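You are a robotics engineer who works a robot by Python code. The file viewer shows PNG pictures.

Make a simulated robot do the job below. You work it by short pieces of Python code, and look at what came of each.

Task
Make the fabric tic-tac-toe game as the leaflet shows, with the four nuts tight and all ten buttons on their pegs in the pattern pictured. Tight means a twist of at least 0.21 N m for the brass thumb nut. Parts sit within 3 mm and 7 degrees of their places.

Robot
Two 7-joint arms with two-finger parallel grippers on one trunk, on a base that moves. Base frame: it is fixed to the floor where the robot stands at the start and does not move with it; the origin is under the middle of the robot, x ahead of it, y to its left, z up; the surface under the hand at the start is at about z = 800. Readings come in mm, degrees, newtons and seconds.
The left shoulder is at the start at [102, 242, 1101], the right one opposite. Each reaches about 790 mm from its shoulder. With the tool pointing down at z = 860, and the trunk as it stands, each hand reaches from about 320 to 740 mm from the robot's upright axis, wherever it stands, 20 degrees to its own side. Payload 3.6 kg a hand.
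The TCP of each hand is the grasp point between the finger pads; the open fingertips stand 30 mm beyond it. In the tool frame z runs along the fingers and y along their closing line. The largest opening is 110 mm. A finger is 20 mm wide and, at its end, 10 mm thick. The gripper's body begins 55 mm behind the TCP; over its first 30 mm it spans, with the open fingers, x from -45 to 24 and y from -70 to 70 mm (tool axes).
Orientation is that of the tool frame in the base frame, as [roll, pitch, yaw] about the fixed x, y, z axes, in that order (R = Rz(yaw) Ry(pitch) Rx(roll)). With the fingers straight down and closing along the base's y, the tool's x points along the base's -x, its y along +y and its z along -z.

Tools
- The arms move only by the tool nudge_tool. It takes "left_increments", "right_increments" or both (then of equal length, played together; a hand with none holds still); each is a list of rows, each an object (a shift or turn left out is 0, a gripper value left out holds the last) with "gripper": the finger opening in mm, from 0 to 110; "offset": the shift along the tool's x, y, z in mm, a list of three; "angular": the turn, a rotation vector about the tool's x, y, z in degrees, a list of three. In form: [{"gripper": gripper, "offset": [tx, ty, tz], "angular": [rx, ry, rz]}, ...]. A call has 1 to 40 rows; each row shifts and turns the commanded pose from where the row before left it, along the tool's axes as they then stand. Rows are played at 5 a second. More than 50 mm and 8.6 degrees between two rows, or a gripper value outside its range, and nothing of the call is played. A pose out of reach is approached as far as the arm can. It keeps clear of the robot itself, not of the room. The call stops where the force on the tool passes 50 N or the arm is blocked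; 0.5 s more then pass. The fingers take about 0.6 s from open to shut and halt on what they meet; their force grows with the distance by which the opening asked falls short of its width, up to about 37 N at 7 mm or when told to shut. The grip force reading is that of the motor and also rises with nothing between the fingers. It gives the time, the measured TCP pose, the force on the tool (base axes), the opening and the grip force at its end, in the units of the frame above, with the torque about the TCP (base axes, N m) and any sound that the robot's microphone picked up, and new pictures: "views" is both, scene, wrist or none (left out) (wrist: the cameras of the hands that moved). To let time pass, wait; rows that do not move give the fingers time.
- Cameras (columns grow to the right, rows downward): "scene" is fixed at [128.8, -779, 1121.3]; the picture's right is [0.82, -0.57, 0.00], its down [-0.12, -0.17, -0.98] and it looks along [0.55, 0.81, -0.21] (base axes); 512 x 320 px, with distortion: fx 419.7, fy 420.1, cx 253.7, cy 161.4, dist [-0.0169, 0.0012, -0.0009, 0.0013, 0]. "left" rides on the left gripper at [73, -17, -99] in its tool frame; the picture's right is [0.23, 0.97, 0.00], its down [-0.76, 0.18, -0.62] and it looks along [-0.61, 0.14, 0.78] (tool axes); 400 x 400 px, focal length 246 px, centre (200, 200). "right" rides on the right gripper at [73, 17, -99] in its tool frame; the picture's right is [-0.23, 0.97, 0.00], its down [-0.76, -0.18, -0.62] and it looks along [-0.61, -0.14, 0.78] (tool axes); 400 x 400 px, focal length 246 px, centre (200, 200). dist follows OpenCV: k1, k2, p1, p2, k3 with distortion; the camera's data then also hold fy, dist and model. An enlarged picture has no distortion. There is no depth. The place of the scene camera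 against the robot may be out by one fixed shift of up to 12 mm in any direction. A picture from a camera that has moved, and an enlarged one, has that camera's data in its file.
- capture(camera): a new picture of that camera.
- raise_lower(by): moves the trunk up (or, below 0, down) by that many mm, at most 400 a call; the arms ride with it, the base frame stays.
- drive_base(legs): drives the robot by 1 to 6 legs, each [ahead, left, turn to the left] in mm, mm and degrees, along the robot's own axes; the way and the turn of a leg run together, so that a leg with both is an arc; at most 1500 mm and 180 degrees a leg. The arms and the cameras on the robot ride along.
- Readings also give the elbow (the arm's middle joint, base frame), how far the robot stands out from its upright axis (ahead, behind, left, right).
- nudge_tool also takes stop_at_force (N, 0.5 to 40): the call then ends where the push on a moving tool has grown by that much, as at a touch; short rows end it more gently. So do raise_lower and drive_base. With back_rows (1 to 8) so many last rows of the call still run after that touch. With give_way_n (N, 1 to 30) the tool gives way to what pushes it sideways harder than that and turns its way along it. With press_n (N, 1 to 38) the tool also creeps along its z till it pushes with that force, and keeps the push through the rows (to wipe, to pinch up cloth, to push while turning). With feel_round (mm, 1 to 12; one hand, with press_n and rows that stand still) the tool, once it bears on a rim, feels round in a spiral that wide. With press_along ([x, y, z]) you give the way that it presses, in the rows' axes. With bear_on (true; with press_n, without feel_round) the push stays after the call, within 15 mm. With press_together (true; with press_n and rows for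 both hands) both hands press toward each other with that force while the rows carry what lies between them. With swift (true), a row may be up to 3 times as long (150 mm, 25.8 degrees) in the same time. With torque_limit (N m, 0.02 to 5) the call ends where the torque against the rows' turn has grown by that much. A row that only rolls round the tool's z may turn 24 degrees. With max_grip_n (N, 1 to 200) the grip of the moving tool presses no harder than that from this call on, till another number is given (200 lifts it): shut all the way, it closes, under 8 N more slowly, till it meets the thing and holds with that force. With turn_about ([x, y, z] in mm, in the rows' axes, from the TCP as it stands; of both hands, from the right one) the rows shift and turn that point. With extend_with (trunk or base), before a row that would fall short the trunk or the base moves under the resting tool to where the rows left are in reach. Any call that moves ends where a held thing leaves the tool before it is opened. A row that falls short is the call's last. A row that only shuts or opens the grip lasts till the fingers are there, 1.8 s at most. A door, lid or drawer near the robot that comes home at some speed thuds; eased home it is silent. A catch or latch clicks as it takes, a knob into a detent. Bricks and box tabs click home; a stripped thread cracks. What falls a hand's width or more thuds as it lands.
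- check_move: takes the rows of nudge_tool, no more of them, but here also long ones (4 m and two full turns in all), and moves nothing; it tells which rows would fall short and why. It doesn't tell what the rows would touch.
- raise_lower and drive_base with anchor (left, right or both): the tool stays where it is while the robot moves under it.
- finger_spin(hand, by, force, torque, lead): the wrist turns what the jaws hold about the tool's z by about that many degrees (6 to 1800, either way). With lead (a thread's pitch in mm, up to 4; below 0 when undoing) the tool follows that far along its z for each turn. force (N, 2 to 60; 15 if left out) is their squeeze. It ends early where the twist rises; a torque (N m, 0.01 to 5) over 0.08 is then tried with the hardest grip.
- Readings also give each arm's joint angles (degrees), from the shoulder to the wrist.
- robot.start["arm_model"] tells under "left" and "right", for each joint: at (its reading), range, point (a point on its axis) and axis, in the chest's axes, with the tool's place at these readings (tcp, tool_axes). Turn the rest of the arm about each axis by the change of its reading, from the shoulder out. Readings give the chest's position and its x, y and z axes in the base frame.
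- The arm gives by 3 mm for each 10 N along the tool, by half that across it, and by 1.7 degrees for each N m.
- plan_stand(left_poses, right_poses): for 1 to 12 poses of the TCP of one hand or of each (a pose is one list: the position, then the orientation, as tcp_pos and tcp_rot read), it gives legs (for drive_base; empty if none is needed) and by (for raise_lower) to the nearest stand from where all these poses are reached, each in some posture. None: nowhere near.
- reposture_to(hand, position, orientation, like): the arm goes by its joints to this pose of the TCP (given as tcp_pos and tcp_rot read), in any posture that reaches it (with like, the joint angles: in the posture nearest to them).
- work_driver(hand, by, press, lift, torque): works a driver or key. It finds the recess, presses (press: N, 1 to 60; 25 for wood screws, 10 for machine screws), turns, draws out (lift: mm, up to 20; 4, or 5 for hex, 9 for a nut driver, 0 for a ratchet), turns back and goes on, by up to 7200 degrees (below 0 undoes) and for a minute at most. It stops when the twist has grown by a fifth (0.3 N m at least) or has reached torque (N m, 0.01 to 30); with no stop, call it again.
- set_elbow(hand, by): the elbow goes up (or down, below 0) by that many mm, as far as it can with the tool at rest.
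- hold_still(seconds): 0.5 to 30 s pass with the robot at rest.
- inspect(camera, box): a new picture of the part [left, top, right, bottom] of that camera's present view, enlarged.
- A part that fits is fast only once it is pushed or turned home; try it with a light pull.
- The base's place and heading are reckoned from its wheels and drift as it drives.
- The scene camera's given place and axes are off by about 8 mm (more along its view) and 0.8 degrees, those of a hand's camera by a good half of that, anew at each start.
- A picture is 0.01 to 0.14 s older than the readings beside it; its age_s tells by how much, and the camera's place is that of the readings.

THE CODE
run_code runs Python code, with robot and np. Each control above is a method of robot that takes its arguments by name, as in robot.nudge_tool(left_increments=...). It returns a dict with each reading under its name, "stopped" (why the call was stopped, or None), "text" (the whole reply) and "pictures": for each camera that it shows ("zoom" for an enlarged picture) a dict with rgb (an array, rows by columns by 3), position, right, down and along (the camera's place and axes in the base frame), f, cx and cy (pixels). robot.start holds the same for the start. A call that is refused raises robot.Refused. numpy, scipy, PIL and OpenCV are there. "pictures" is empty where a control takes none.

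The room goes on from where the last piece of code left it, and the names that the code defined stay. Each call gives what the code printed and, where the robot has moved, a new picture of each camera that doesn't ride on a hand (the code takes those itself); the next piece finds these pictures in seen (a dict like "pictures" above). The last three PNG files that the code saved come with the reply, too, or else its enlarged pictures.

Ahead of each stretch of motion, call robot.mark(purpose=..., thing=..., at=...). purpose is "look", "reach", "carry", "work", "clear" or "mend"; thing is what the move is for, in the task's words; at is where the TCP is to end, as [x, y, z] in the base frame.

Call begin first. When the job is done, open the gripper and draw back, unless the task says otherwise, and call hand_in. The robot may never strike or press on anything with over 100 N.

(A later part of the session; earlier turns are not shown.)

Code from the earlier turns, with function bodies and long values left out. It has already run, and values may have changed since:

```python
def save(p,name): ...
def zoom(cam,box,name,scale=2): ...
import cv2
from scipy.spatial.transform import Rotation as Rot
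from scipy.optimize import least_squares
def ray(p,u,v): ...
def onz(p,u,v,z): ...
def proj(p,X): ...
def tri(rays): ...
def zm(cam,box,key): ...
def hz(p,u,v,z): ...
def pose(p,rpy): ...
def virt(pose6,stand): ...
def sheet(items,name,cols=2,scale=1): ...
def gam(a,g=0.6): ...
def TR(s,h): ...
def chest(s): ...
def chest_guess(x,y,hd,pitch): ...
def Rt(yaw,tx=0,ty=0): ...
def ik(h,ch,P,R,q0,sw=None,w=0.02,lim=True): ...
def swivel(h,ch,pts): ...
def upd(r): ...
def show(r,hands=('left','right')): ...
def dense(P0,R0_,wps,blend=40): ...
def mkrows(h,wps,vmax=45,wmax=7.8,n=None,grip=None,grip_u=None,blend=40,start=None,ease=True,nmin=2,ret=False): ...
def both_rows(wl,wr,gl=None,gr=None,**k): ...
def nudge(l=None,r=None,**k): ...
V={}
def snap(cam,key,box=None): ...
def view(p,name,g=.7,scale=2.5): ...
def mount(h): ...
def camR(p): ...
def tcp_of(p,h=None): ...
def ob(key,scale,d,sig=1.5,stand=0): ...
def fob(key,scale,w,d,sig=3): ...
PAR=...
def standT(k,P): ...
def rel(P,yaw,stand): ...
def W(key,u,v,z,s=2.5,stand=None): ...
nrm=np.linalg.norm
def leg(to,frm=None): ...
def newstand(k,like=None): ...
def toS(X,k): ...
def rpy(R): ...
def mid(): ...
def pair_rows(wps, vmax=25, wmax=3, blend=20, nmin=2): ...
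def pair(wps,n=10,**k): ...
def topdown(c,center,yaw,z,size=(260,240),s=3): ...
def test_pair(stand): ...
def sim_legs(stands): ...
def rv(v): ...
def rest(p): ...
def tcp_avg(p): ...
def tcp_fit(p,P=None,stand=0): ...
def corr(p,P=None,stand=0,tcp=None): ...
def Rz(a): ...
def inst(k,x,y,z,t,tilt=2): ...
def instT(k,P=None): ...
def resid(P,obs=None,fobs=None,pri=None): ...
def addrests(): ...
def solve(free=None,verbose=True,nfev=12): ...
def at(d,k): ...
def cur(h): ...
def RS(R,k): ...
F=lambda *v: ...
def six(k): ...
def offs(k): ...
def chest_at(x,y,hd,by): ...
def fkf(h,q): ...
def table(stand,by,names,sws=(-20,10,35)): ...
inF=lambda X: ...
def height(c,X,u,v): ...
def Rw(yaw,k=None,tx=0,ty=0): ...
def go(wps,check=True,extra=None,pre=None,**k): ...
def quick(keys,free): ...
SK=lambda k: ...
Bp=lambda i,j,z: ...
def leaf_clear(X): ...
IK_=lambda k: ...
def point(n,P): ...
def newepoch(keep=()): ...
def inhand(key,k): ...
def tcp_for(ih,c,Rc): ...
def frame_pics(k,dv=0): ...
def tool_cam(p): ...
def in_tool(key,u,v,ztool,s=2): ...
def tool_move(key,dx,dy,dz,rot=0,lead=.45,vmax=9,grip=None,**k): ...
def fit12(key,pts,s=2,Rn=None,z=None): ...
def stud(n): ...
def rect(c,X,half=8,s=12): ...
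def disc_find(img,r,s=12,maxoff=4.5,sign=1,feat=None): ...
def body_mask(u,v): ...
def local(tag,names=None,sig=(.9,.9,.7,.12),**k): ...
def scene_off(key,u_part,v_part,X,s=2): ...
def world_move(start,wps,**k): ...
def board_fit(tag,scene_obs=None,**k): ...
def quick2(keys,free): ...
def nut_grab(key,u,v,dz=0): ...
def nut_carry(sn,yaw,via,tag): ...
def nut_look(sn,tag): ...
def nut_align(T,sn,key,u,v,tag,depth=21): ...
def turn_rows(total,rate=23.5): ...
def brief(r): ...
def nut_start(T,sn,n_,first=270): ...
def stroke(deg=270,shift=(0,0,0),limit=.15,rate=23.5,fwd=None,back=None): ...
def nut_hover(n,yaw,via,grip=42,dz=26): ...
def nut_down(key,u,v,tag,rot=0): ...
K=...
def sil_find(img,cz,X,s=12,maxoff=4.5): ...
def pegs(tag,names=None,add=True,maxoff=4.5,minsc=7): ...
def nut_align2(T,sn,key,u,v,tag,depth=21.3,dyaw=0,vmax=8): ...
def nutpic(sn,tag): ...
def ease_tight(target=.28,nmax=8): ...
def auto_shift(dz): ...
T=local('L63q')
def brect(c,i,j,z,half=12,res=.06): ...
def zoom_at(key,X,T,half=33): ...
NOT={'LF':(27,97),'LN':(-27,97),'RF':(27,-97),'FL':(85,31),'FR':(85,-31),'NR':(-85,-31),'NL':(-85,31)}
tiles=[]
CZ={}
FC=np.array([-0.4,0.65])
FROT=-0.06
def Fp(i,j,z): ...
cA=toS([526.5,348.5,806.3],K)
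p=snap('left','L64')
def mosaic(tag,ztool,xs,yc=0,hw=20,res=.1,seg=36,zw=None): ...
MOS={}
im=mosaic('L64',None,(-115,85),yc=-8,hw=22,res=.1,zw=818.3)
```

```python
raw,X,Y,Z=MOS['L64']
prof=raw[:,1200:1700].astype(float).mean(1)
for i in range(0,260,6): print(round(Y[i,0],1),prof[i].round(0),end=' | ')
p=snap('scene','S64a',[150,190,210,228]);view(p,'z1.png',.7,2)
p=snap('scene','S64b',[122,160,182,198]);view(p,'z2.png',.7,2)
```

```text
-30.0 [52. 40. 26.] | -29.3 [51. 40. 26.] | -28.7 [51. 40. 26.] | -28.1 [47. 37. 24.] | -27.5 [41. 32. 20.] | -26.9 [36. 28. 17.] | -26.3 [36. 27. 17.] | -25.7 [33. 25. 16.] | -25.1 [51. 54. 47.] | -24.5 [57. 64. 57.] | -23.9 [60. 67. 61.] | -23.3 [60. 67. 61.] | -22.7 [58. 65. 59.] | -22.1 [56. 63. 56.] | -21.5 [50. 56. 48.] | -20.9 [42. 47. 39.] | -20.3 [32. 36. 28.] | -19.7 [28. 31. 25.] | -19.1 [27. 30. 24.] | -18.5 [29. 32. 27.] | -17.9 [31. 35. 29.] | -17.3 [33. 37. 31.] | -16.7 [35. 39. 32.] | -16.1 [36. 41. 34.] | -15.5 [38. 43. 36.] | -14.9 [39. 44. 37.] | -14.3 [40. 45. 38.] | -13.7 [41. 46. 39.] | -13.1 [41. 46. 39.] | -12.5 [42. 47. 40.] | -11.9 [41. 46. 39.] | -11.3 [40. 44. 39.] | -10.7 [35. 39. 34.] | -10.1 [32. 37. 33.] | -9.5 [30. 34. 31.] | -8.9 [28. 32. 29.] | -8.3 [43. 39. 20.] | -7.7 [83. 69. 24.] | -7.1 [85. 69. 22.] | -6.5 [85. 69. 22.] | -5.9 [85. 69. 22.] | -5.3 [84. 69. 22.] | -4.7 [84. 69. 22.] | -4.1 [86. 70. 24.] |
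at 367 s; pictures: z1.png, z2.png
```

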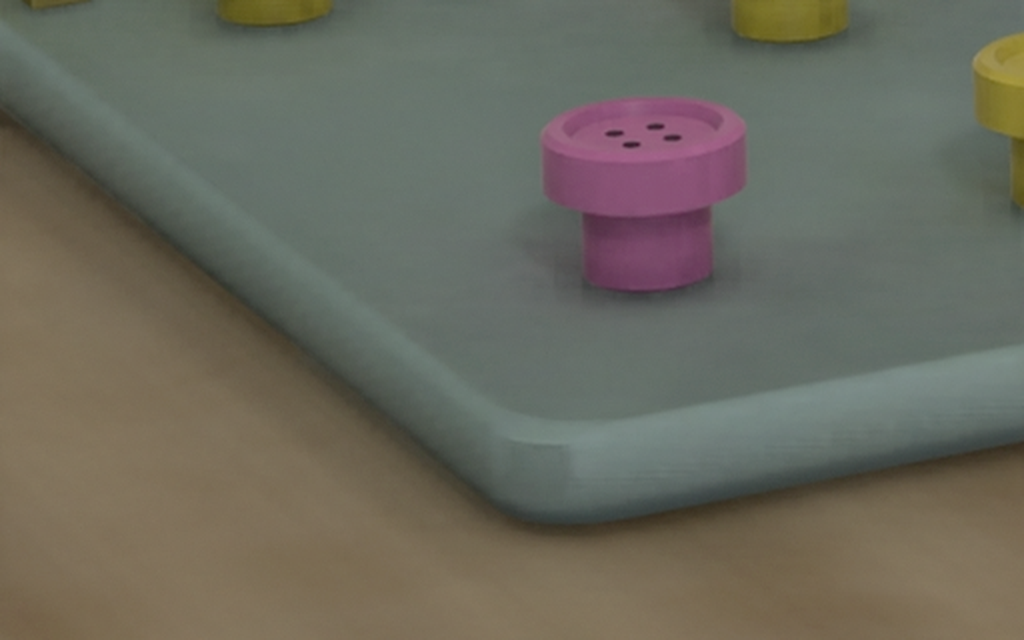

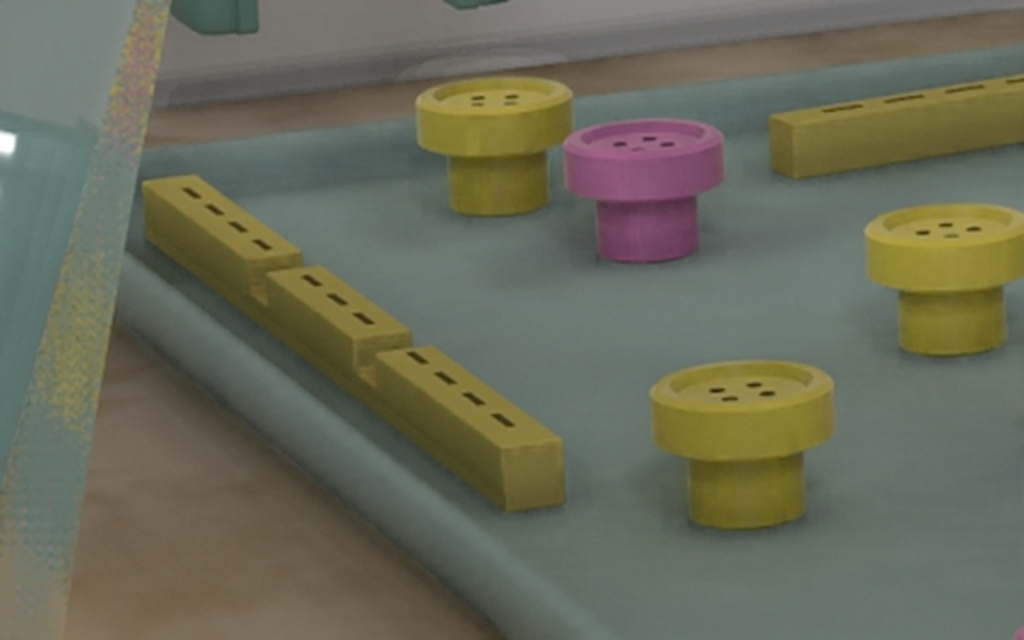

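```python
r=tool_move('L64',5.2,-1.0,42.7,rot=-0.62,grip=16,vmax=14)
t,R=tcp_fit(snap('left','L65'),stand=K);print(t,rpy(R))
im=mosaic('L65',None,(-20,80),yc=-8,hw=22,res=.1,zw=817.1,seg=25)
sheet([im],'z1.png',cols=1,scale=1.4);view(V['L65'],'z2.png',.7,2)
```

```text
t 368.2 stopped None base [123.7, -144.8, -21.3] out [296.0, 304.0, 704.0, 615.0] chest [227.0, -185.7, 1037.7]
  left [520.2, 356.5, 854.5] [-179.9, -0.3, 86.8] F [-0.2, 0.2, 0.3] T [0.02, -0.02, 0.02] w 15.6 0.0 
     q [124.4, 135.1, -90.6, 114.3, 131.9, -132.0, -45.1] elb [240.2, 325.2, 974.1]
  ["left joints allow a turn about the tool's z of: [150.0, -290.0]"]
[528.2 353.4 854.6] [180.0, -0.24, 86.12]
at 368 s; pictures: scene, z1.png, z2.png
```

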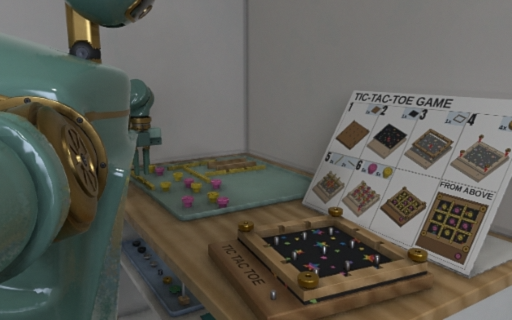

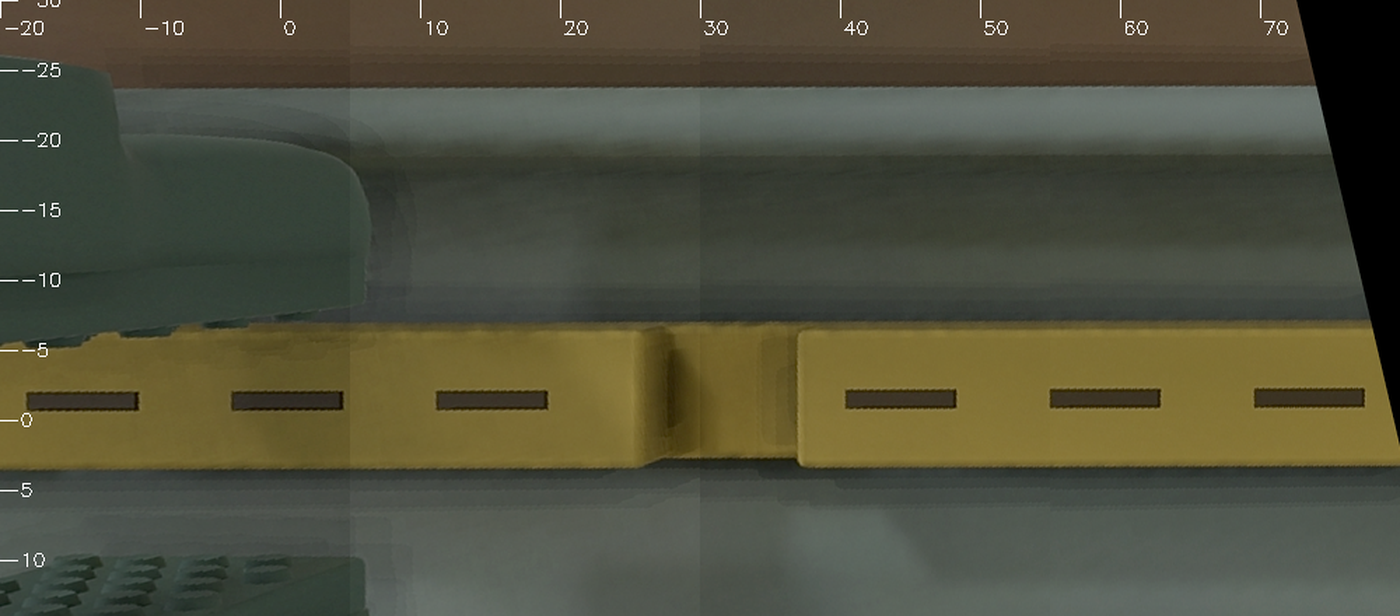

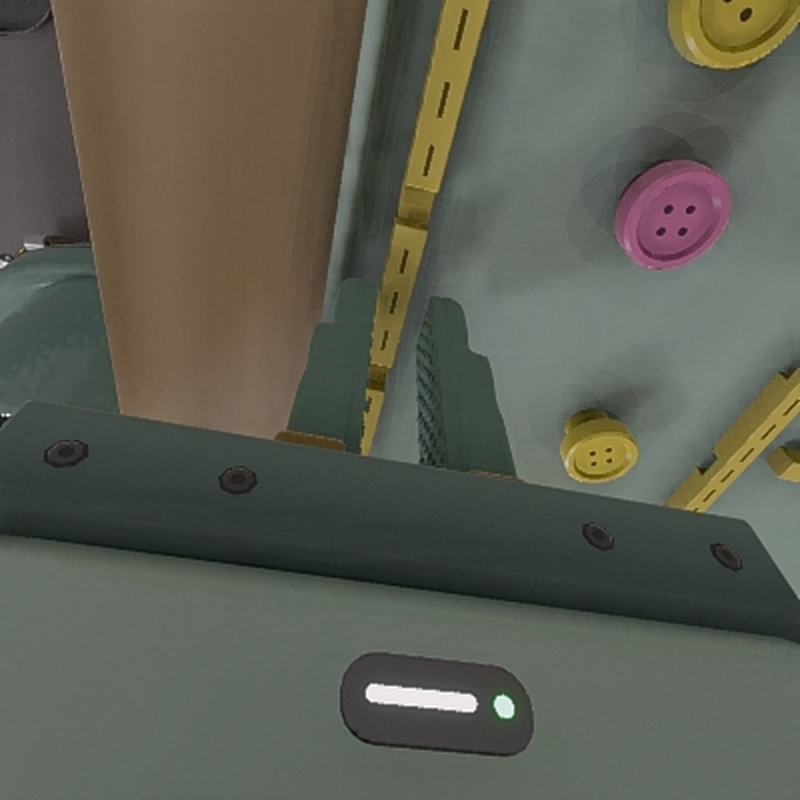

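```python
r=tool_move('L65',0.5,0.6,13.3,vmax=5,lead=.3,stop_at_force=4)
if not r['stopped']:
    r=nudge([{'gripper':0}]);brief(r)
t,R=tcp_fit(snap('left','L66'),stand=K);print(t,rpy(R))
im=mosaic('L66',None,(-20,80),yc=-8,hw=22,res=.1,zw=817.1,seg=25)
sheet([im],'z1.png',cols=1,scale=1.4)
p=snap('scene','S66',[122,160,182,198]);view(p,'z2.png',.7,2)
```

```text
t 369.4 stopped None base [123.7, -144.8, -21.3] out [296.0, 304.0, 705.0, 615.0] chest [226.8, -185.6, 1037.7]
  left [520.4, 358.8, 841.9] [180.0, -0.3, 86.8] F [0.6, 0.4, -0.3] T [0.0, 0.01, 0.02] w 15.6 0.0 
     q [126.3, 135.6, -93.2, 114.0, 129.2, -130.7, -46.6] elb [240.9, 322.7, 966.2]
  ["left joints allow a turn about the tool's z of: [140.0, -290.0]"]
t 370.0 [520.6, 358.7, 841.7] [180.0, -0.3, 86.8] F [0.2, 0.3, 0.3] T [0.0, 0.03, -0.01] w 9.0 37.5 j [129.2, -130.7, -46.6] elb [240.9, 322.7, 966.2]  []
[528.3 354.5 841.7] [179.96, -0.21, 86.15]
at 370 s; pictures: scene, z1.png, z2.png
```

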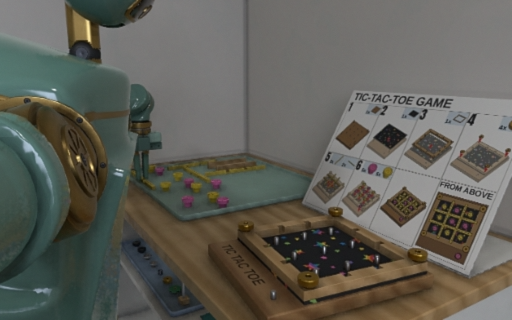

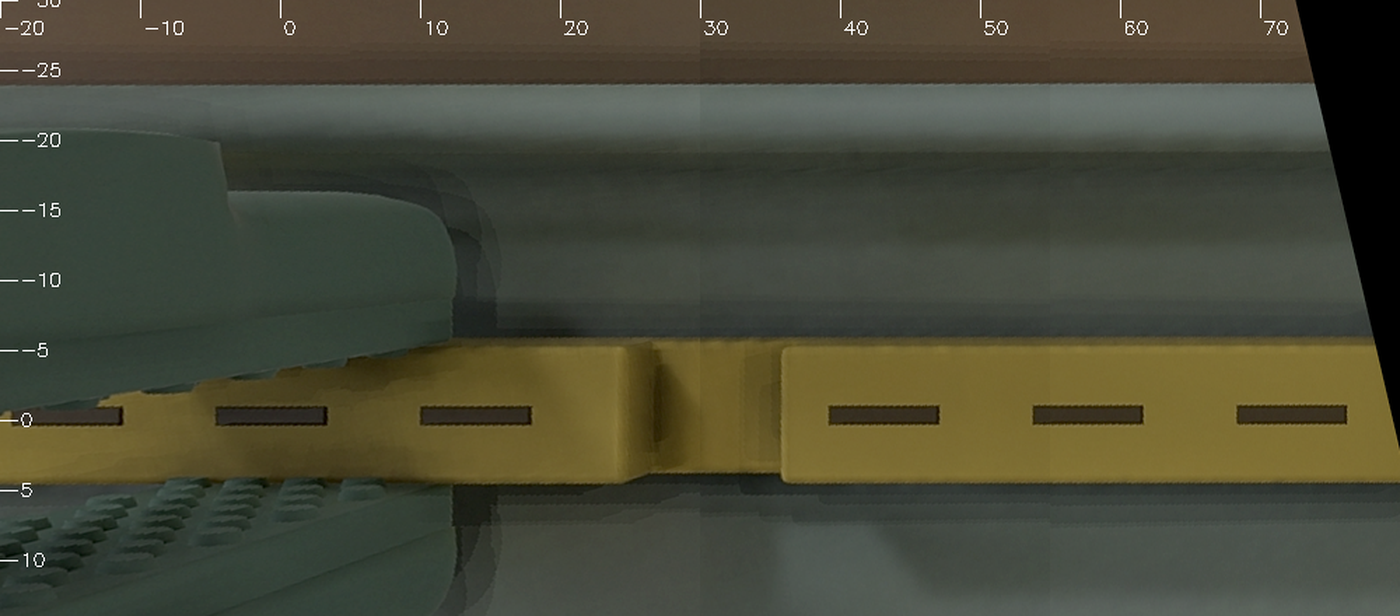

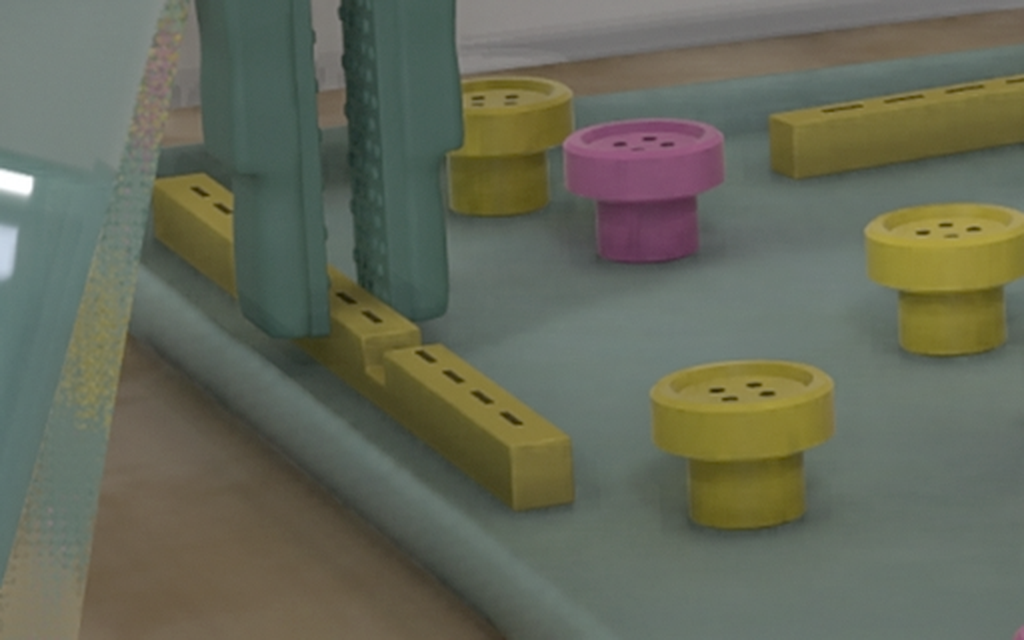

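```python
from scipy import ndimage as ndi
DP=14.62
def strip_fit(tag,z0=24.6,xs=(-8,76),yc=0,hw=9,pitch=None,quiet=False,kmap=None):
    """pose of a strip's top face in the tool frame from its stitches: returns centre (x,y,z), direction"""
    pitch=pitch or DP
    im=mosaic(tag,z0,xs,yc=yc,hw=hw,res=.05,seg=28);raw,X,Y,Z=MOS[tag];a=cv2.GaussianBlur(raw.astype(np.float32),(0,0),1.5)
    yel=(a[...,0]-a[...,2])>.42*a[...,0]+4;ref=np.median(a[...,0][yel]);dark=a[...,0]<.62*ref
    L,n=ndi.label(dark);pts=[]
    for k,sl in enumerate(ndi.find_objects(L)):
        h,w=(sl[0].stop-sl[0].start)*.05,(sl[1].stop-sl[1].start)*.05
        if 7.2<w<8.8 and .9<h<2.0 and sl[1].start>0 and sl[1].stop<L.shape[1]:
            m=L==k+1;pts.append([X[m].mean(),Y[m].mean(),z0])
    pts=np.array(sorted(pts));o=tool_cam(V[tag])['position']
    ks=np.round(pts[:,0]/pitch) if kmap is None else np.array(kmap(pts[:,0]))
    def mod(x): 
        d=np.array([1,x[3],x[4]]);d/=nrm(d);return x[:3]+ks[:,None]*pitch*d,d
    def f(x):
        P,d=mod(x);Q=o+(P-o)*((z0-o[2])/(P[:,2]-o[2]))[:,None]
        return np.r_[((Q-pts)[:,:2]/.04).ravel(),x[4]/.01,(x[2]-z0)/2]
    s=least_squares(f,[0,0,z0,0,0.]);c=s.x[:3];d=mod(s.x)[1]
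    if not quiet: print('dashes',np.round(pts[:,:2],2).tolist(),'centre',np.round(c,2).tolist(),'yaw %.2f pitch %.2f'%(np.degrees(s.x[3]),np.degrees(s.x[4])),'rms %.2f'%s.fun.std())
    return c,d,im
c,d,im=strip_fit('L66s')
def strip_target(line,c,d,z_top,flip=False):
    """TCP pose (world) that puts the strip's top centre at z_top over its line"""
    kind,off=line;yaw=PAR['bt']+FROT+(90 if kind=='y' else 0)+(180 if flip else 0)
    X=Fp(off,0,z_top) if kind=='y' else Fp(0,off,z_top)
    Rin=Rot.align_vectors([d],[[1,0,0]])[0].as_matrix()
    R=Rt(yaw)@Rin.T
    return X-R@c,R
P,Rr=strip_target(('y',26.8),c,d,843.9+10.8+9)
t,R=cur('left');Ps=toS(P,K);Rs=standT(K,PAR)[0].T@Rr
robot.mark(purpose='carry',thing='long strip',at=(Ps-[0,0,20]).tolist())
r=go([(t+[0,0,62],),(np.array([590,-60,925.]),),(Ps+[0,0,34],Rs),(Ps,)],blend=[32,120,26])
```

```text
dashes [[14.0, -0.3], [43.23, -0.36], [57.75, -0.38]] centre [-0.79, -0.24, 24.9] yaw -0.06 pitch 0.32 rms 0.36
t 374.2 stopped None base [123.7, -144.8, -21.3] out [576.0, 304.0, 342.0, 616.0] chest [226.5, -185.7, 1039.5]
  left [606.0, -324.0, 888.7] [-179.9, -0.7, 79.1] F [1.4, 0.0, -0.2] T [0.01, 0.03, -0.01] w 9.0 37.0 
     q [102.0, 12.0, -74.7, 93.7, 133.7, -132.7, 49.5] elb [633.5, -44.9, 1009.6]
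  ["left joints allow a turn about the tool's z of: [240.0, -180.0]"]
at 374 s; pictures: scene, 704_zoom.png, 705_zoom.png, 706_zoom.png
```

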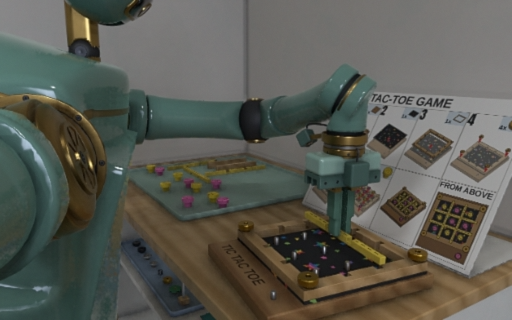

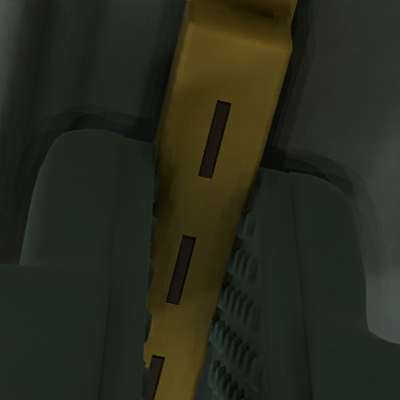

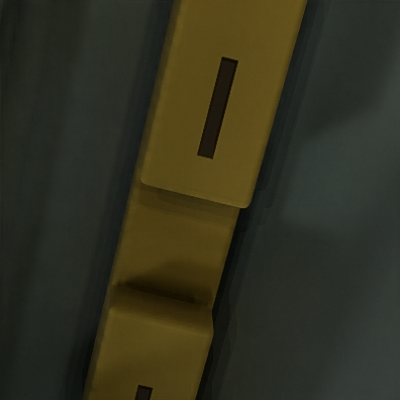

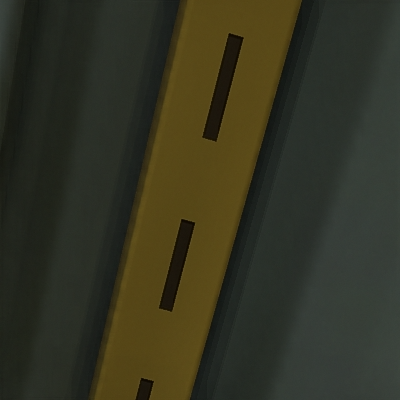

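```python
def strip_fit(tag,z0=24.6,xs=(-8,78),yc=0,hw=9,pitch=None,quiet=False,kmap=None,tilt=0,tsig=.003):
    pitch=pitch or DP
    im=mosaic(tag,z0,xs,yc=yc,hw=hw,res=.05,seg=29);raw,X,Y,Z=MOS[tag];a=cv2.GaussianBlur(raw[...,0].astype(np.float32),(0,0),1.5)
    ref=cv2.morphologyEx(a,cv2.MORPH_CLOSE,np.ones((45,1),np.uint8));dark=a<.68*ref
    dark=cv2.morphologyEx(dark.astype(np.uint8),cv2.MORPH_OPEN,np.ones((11,11),np.uint8))>0
    L,n=ndi.label(dark);pts=[]
    for k,sl in enumerate(ndi.find_objects(L)):
        h,w=(sl[0].stop-sl[0].start)*.05,(sl[1].stop-sl[1].start)*.05;m=L==k+1
        if 7.4<w<8.6 and .9<h<2.0 and sl[1].start>0 and sl[1].stop<L.shape[1] and abs(Y[m].mean()-yc)<hw-5:
            pts.append([(X[m].min()+X[m].max())/4+X[m].mean()/2,Y[m].mean(),z0])
    pts=np.array(sorted(pts));o=tool_cam(V[tag])['position']
    ks=np.round(pts[:,0]/pitch) if kmap is None else np.array(kmap(pts[:,0]))
    def mod(x): 
        d=np.array([1,x[3],x[4]]);d/=nrm(d);return x[:3]+ks[:,None]*pitch*d,d
    def f(x):
        P,d=mod(x);Q=o+(P-o)*((z0-o[2])/(P[:,2]-o[2]))[:,None]
        return np.r_[((Q-pts)[:,:2]/.04).ravel(),(x[4]-tilt)/tsig,(x[2]-z0)/2]
    s=least_squares(f,[0,0,z0,0,0.]);c=s.x[:3];d=mod(s.x)[1]
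    if not quiet: print('dashes',np.round(pts[:,:2],2).tolist(),'centre',np.round(c,2).tolist(),'yaw %.2f pitch %.2f'%(np.degrees(s.x[3]),np.degrees(s.x[4])),'rms %.2f'%s.fun.std())
    return c,d,im
R66=tcp_fit(V['L66'],stand=K)[1];tiltA=-R66[2,0]/R66[2,2];print('tilt at pick',np.degrees(tiltA))
def toF(X): return Rz(-FROT)@(Rz(-PAR['bt'])@(np.array(X)-[PAR['bx'],PAR['by'],0])-[FC[0],FC[1],0])
def strip_look(tag,line,half,tilt,z0=24.6,**k):
    T=local(tag+'p');c,d,im=strip_fit(tag,z0,tilt=tilt,**k);t,R=T
    for s_ in (1,0,-1): print(' strip top',s_,np.round(toF(t+R@(c+s_*half*d)),2))
    tiles=[]
    for s_ in (1,-1):
        X=Fp(line[1],s_*half,846) if line[0]=='y' else Fp(s_*half,line[1],846)
        u,v=proj(corr(V['sall']),X);p=snap('scene',tag+'s%d'%s_,[u-22,v-14,u+22,v+14]);tiles.append(gam(p,.7))
    sheet(tiles,'z2.png',cols=2,scale=1.5)
    return T,c,d
T,c,d=strip_look('L67',('y',26.8),101.9,tiltA)
view(V['L67'],'z1.png',.7,2)
```

```text
tilt at pick 0.21311624041606309
pNM [-1.2 -0.1]; pNR [-1.4 -0.5]; pML [-0.9  0. ]; pMM [-1.  -0.3]; pMR [-1.1 -0.5]; pFL [-0.8 -0. ]; pFM [-0.8 -0.2]; 
 corr [0.89, -0.06, -0.58, 0.03, -0.03, 0.03] res [-0.0, 0.1, 0.2, -0.2, -0.3, 0.2, 0.1, -0.4, 0.1, -0.3, 0.3, 0.0, -0.2, 0.2]
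dashes [[-0.6, -0.26], [14.04, -0.27], [43.22, -0.27], [57.77, -0.28], [72.32, -0.27]] centre [-0.78, -0.23, 24.94] yaw 0.02 pitch 0.27 rms 0.22
 strip top 1 [ 27.3  98.9 863.2]
 strip top 0 [ 27.3  -3.  862.5]
 strip top -1 [  27.3 -104.9  861.8]
at 374 s; pictures: pegs.png, z2.png, z1.png
```

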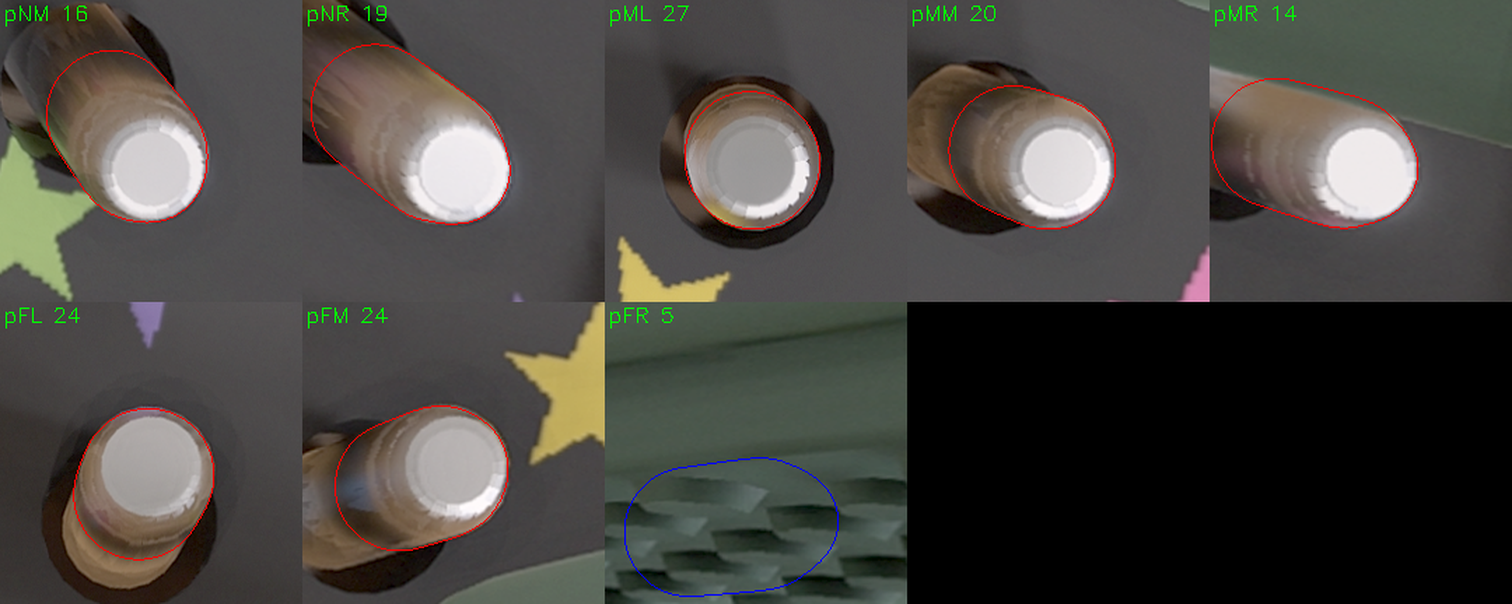

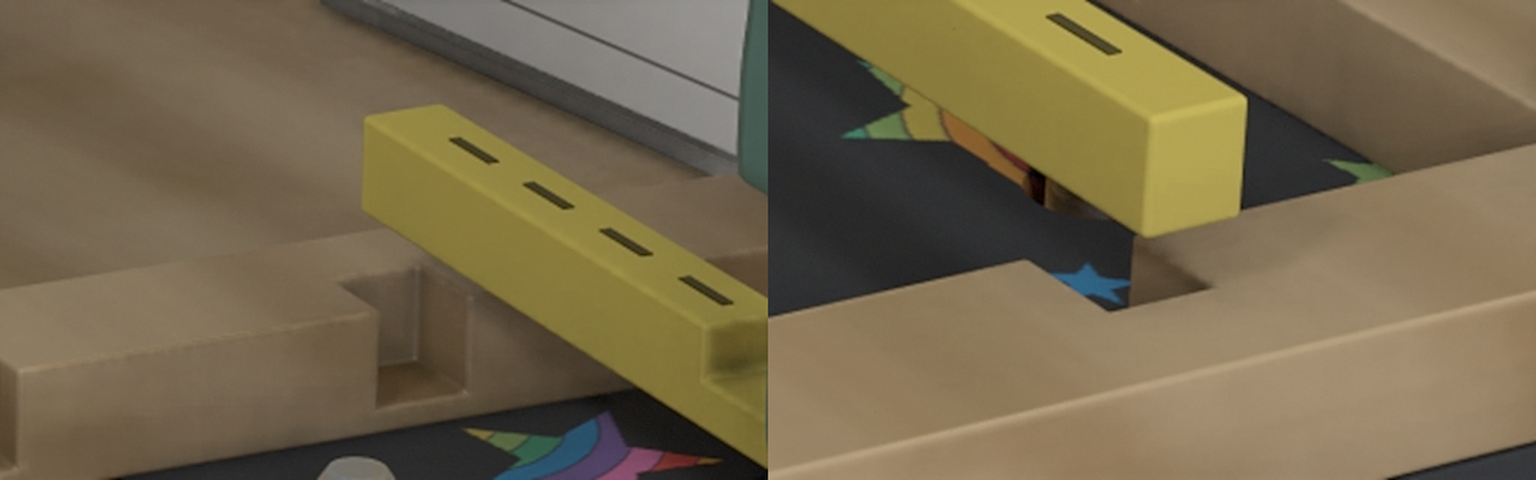

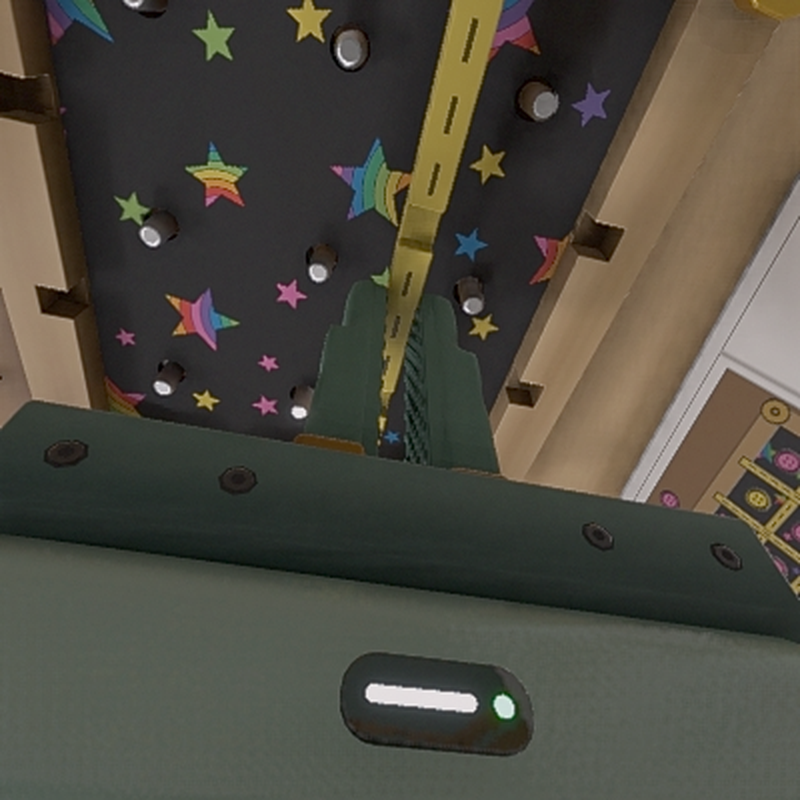

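```python
def strip_move(T,line,c,d,gap,flip=False,vmax=4,**k):
    P,Rr=strip_target(line,c,d,843.9+10.8+gap,flip);t,R=T
    print('move',np.round(R.T@(P-t),2),np.round(np.degrees(Rot.from_matrix(R.T@Rr).as_rotvec()),2))
    mid=P+[0,0,(t[2]-P[2])*.45]
    return go([(mid,Rr),(P,)],start=(t,R),vmax=vmax,blend=1,nmin=2,**k)
r=strip_move(T,('y',26.8),c,d,2.0)
T,c,d=strip_look('L68',('y',26.8),101.9,tiltA)
```

```text
move [ 3.1 -0.5  5.8] [-0.  -0.4 -0. ]
t 375.2 stopped None base [123.7, -144.8, -21.3] out [576.0, 304.0, 348.0, 616.0] chest [226.5, -185.7, 1039.5]
  left [607.4, -318.5, 881.5] [-179.6, -0.2, 79.1] F [-0.3, 0.3, 0.9] T [0.02, 0.04, 0.0] w 9.0 37.4 
     q [100.7, 13.2, -74.4, 94.8, 132.6, -132.0, 48.8] elb [632.9, -38.5, 1002.9]
  ["left joints allow a turn about the tool's z of: [240.0, -180.0]"]
pNM [-1.2  0.2]; pNR [-1.5  0. ]; pML [-1.1  0.2]; pMM [-1.2  0.1]; pMR [-1.4 -0.1]; pFL [-1.1  0.1]; pFM [-1.1  0. ]; 
 corr [1.17, -0.21, -0.2, 0.04, -0.01, 0.06] res [-0.4, 0.1, 0.3, -0.1, -0.1, 0.1, -0.0, 0.0, 0.2, -0.4, 0.2, 0.0, -0.2, -0.0]
dashes [[-0.58, -0.26], [14.04, -0.27], [43.23, -0.27], [57.77, -0.27], [72.31, -0.27]] centre [-0.8, -0.21, 25.0] yaw 0.02 pitch 0.28 rms 0.21
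 strip top 1 [ 28.  103.9 855.5]
 strip top 0 [ 27.9   2.  855.7]
 strip top -1 [ 27.8 -99.9 855.8]
at 375 s; pictures: scene, pegs.png, z2.png
```

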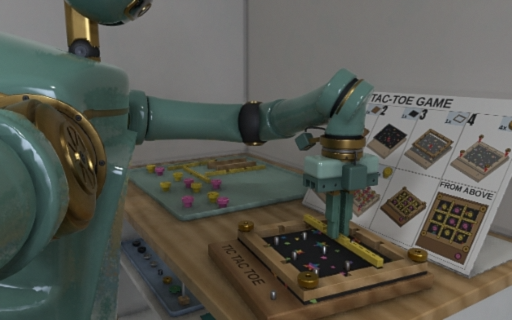

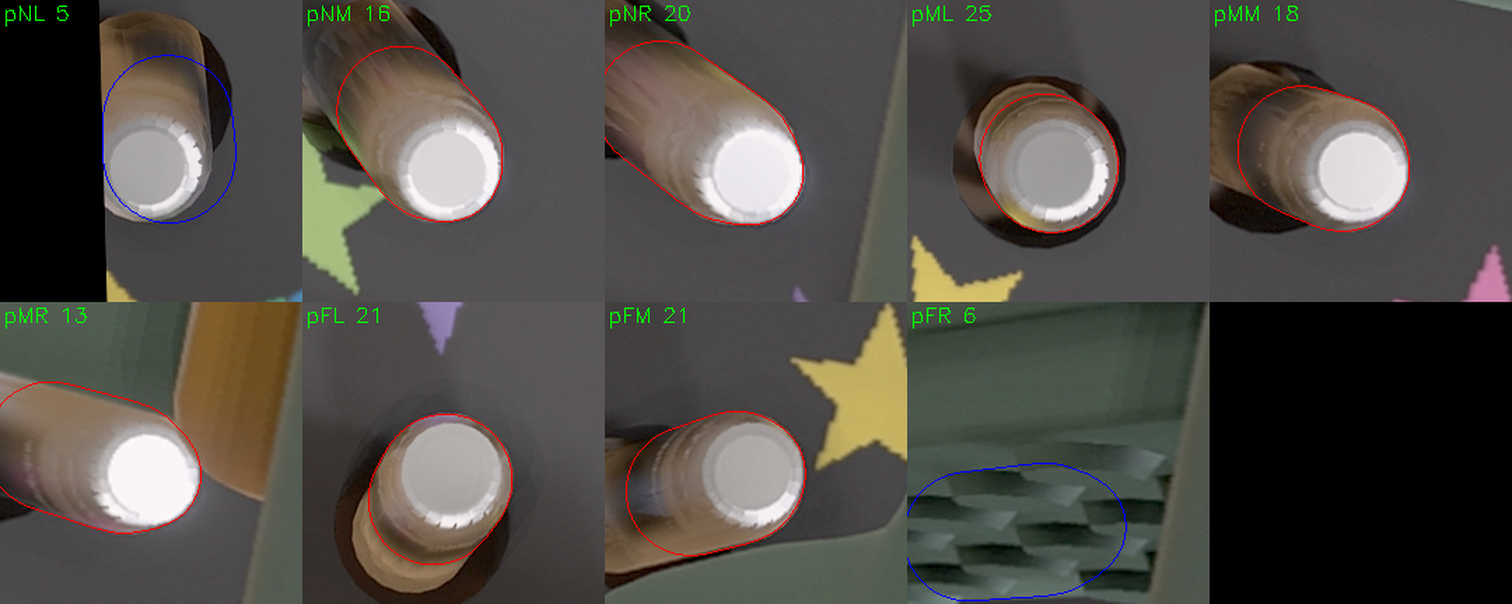

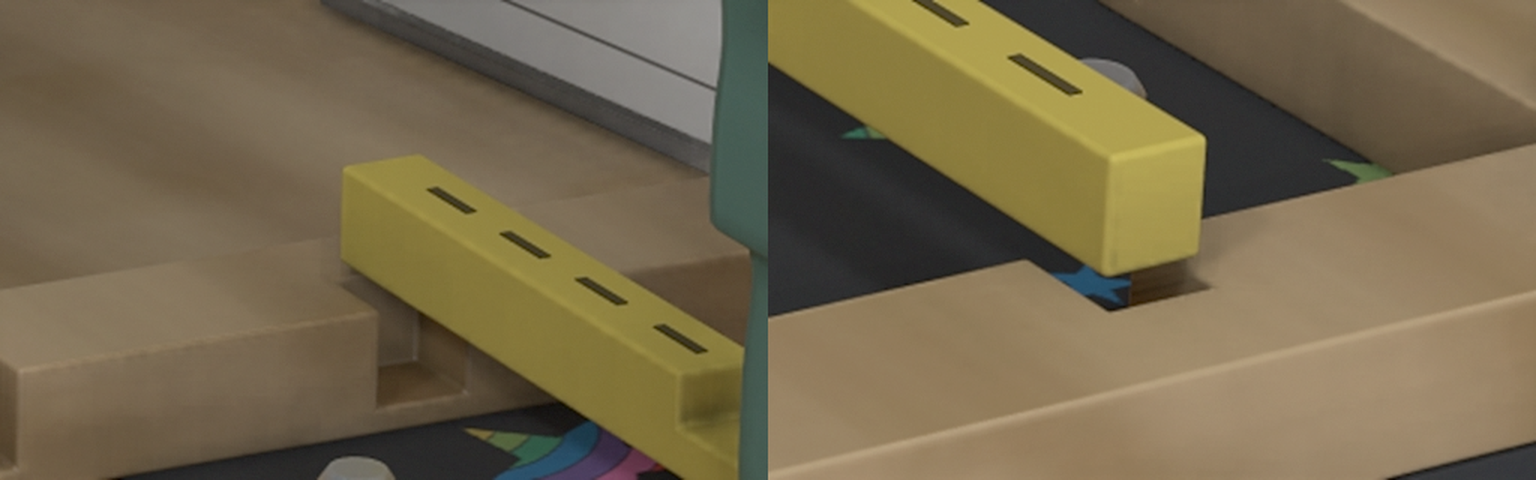

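```python
t,R=T;mv=R.T@(Rz(PAR['bt'])@[-0.8,-1.9,0]);print(mv)
r=nudge([{'offset':[float(mv[0]),float(mv[1]),0.3]}]);brief(r)
T,c,d=strip_look('L69',('y',26.8),101.9,tiltA)
```

```text
[-1.9 -0.8 -0. ]
t 375.8 [606.7, -320.3, 880.8] [-179.6, -0.2, 79.2] F [-0.1, -0.1, -0.6] T [0.0, -0.01, 0.0] w 9.0 36.9 j [132.6, -132.0, 49.0] elb [633.0, -44.4, 1003.3]  []
pNM [-0.3  0.2]; pNR [-0.5  0.2]; pML [-0.5  0. ]; pMM [-0.5  0.2]; pMR [-0.5  0.2]; pFL [-0.8  0. ]; pFM [-0.6  0.3]; 
 corr [0.57, -0.02, 0.42, 0.05, -0.02, 0.01] res [-0.4, 0.2, 0.2, -0.3, -0.4, 0.1, 0.2, 0.1, 0.1, -0.3, 0.6, -0.0, -0.2, 0.3]
dashes [[-0.58, -0.26], [14.04, -0.27], [43.23, -0.26], [57.77, -0.27], [72.32, -0.27]] centre [-0.78, -0.22, 24.97] yaw 0.02 pitch 0.25 rms 0.16
 strip top 1 [ 26.8 102.7 856.1]
 strip top 0 [ 26.8   0.8 856.2]
 strip top -1 [  26.7 -101.1  856.4]
at 376 s; pictures: scene, pegs.png, z2.png
```

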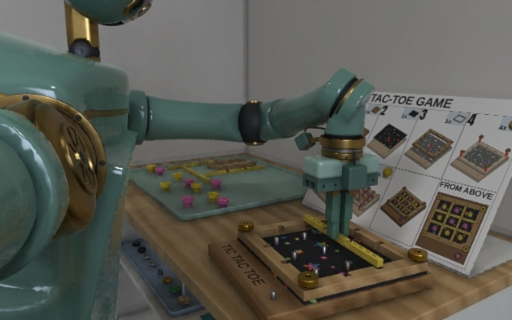

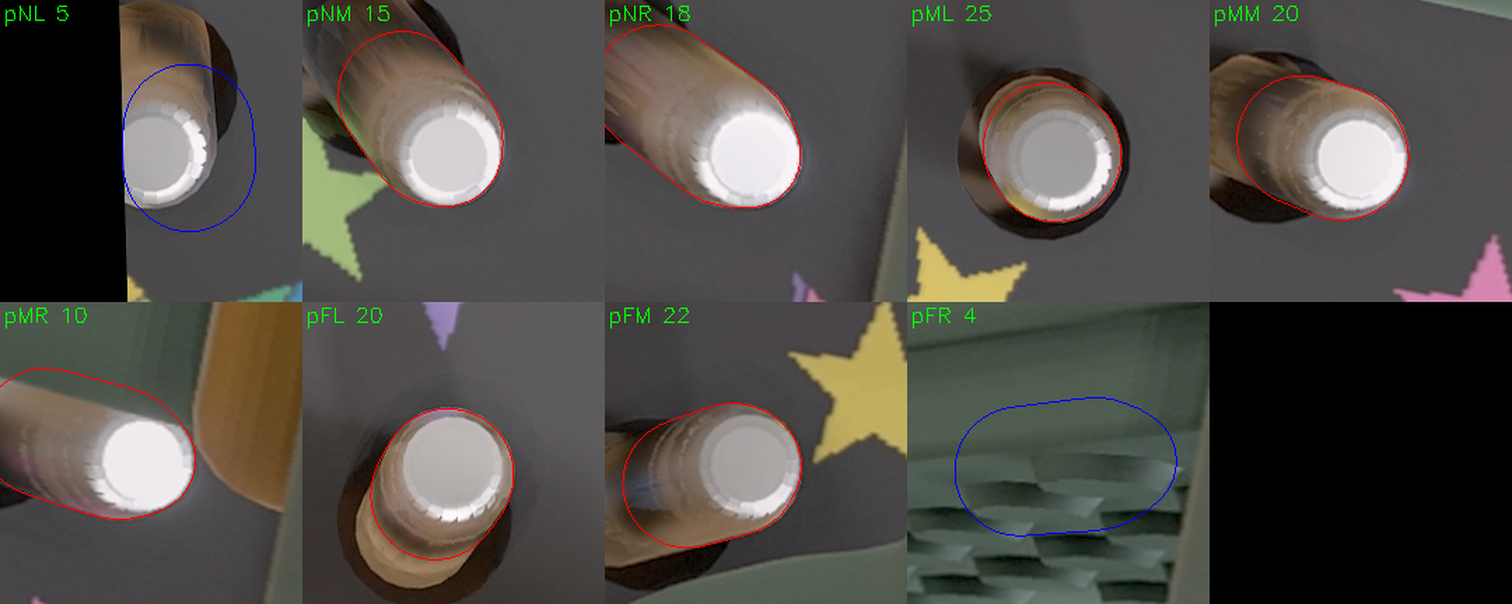

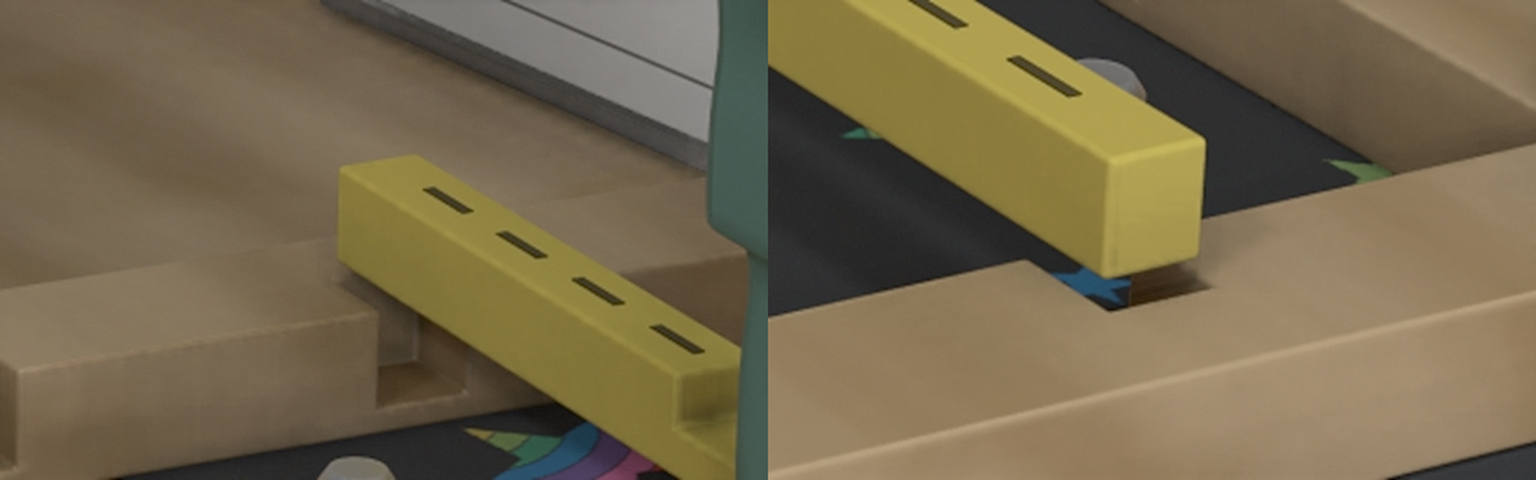

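```python
t,R=T;mv=R.T@(Rz(PAR['bt'])@[0.4,-0.8,0]);print(mv)
r=nudge([{'offset':[float(mv[0]),float(mv[1]),0.3]},{'offset':[0,0,1.2]},{'offset':[0,0,1.7]},{'offset':[0,0,2.0]}],stop_at_force=2.5);brief(r)
T,c,d=strip_look('L70',('y',26.8),101.9,tiltA)
```

```text
[-0.8  0.4 -0. ]
t 377.1 [606.9, -318.8, 879.0] [-179.7, -0.1, 79.1] F [-0.5, 0.6, -0.9] T [0.02, 0.0, 0.03] w 9.0 36.8 j [132.1, -131.7, 48.7] elb [635.4, -41.8, 1000.5] stopped in row 4 (left hand): the force on the tool changed by as much as was asked; the commanded pose now lies on the row's line, as far along as the tool got []
pNM [-0.5  2. ]; pNR [-0.6  2.2]; pML [-0.8  1.5]; pMM [-0.9  1.9]; pMR [-0.9  2.1]; pFL [-1.4  1.5]; pFM [-1.2  2. ]; 
 corr [1.04, -1.38, 0.98, 0.04, -0.02, 0.08] res [-0.2, 0.4, 0.3, -0.1, -0.5, -0.0, 0.0, -0.0, -0.1, -0.4, 0.8, -0.0, -0.2, 0.3]
dashes [[-0.6, -0.25], [14.01, -0.26], [43.17, -0.25], [57.75, -0.25], [72.3, -0.25]] centre [-0.81, -0.21, 24.97] yaw 0.03 pitch 0.21 rms 0.07
 strip top 1 [ 27.2 102.  853.7]
 strip top 0 [ 27.1   0.1 853.9]
 strip top -1 [  27.  -101.8  854. ]
at 377 s; pictures: scene, pegs.png, z2.png
```

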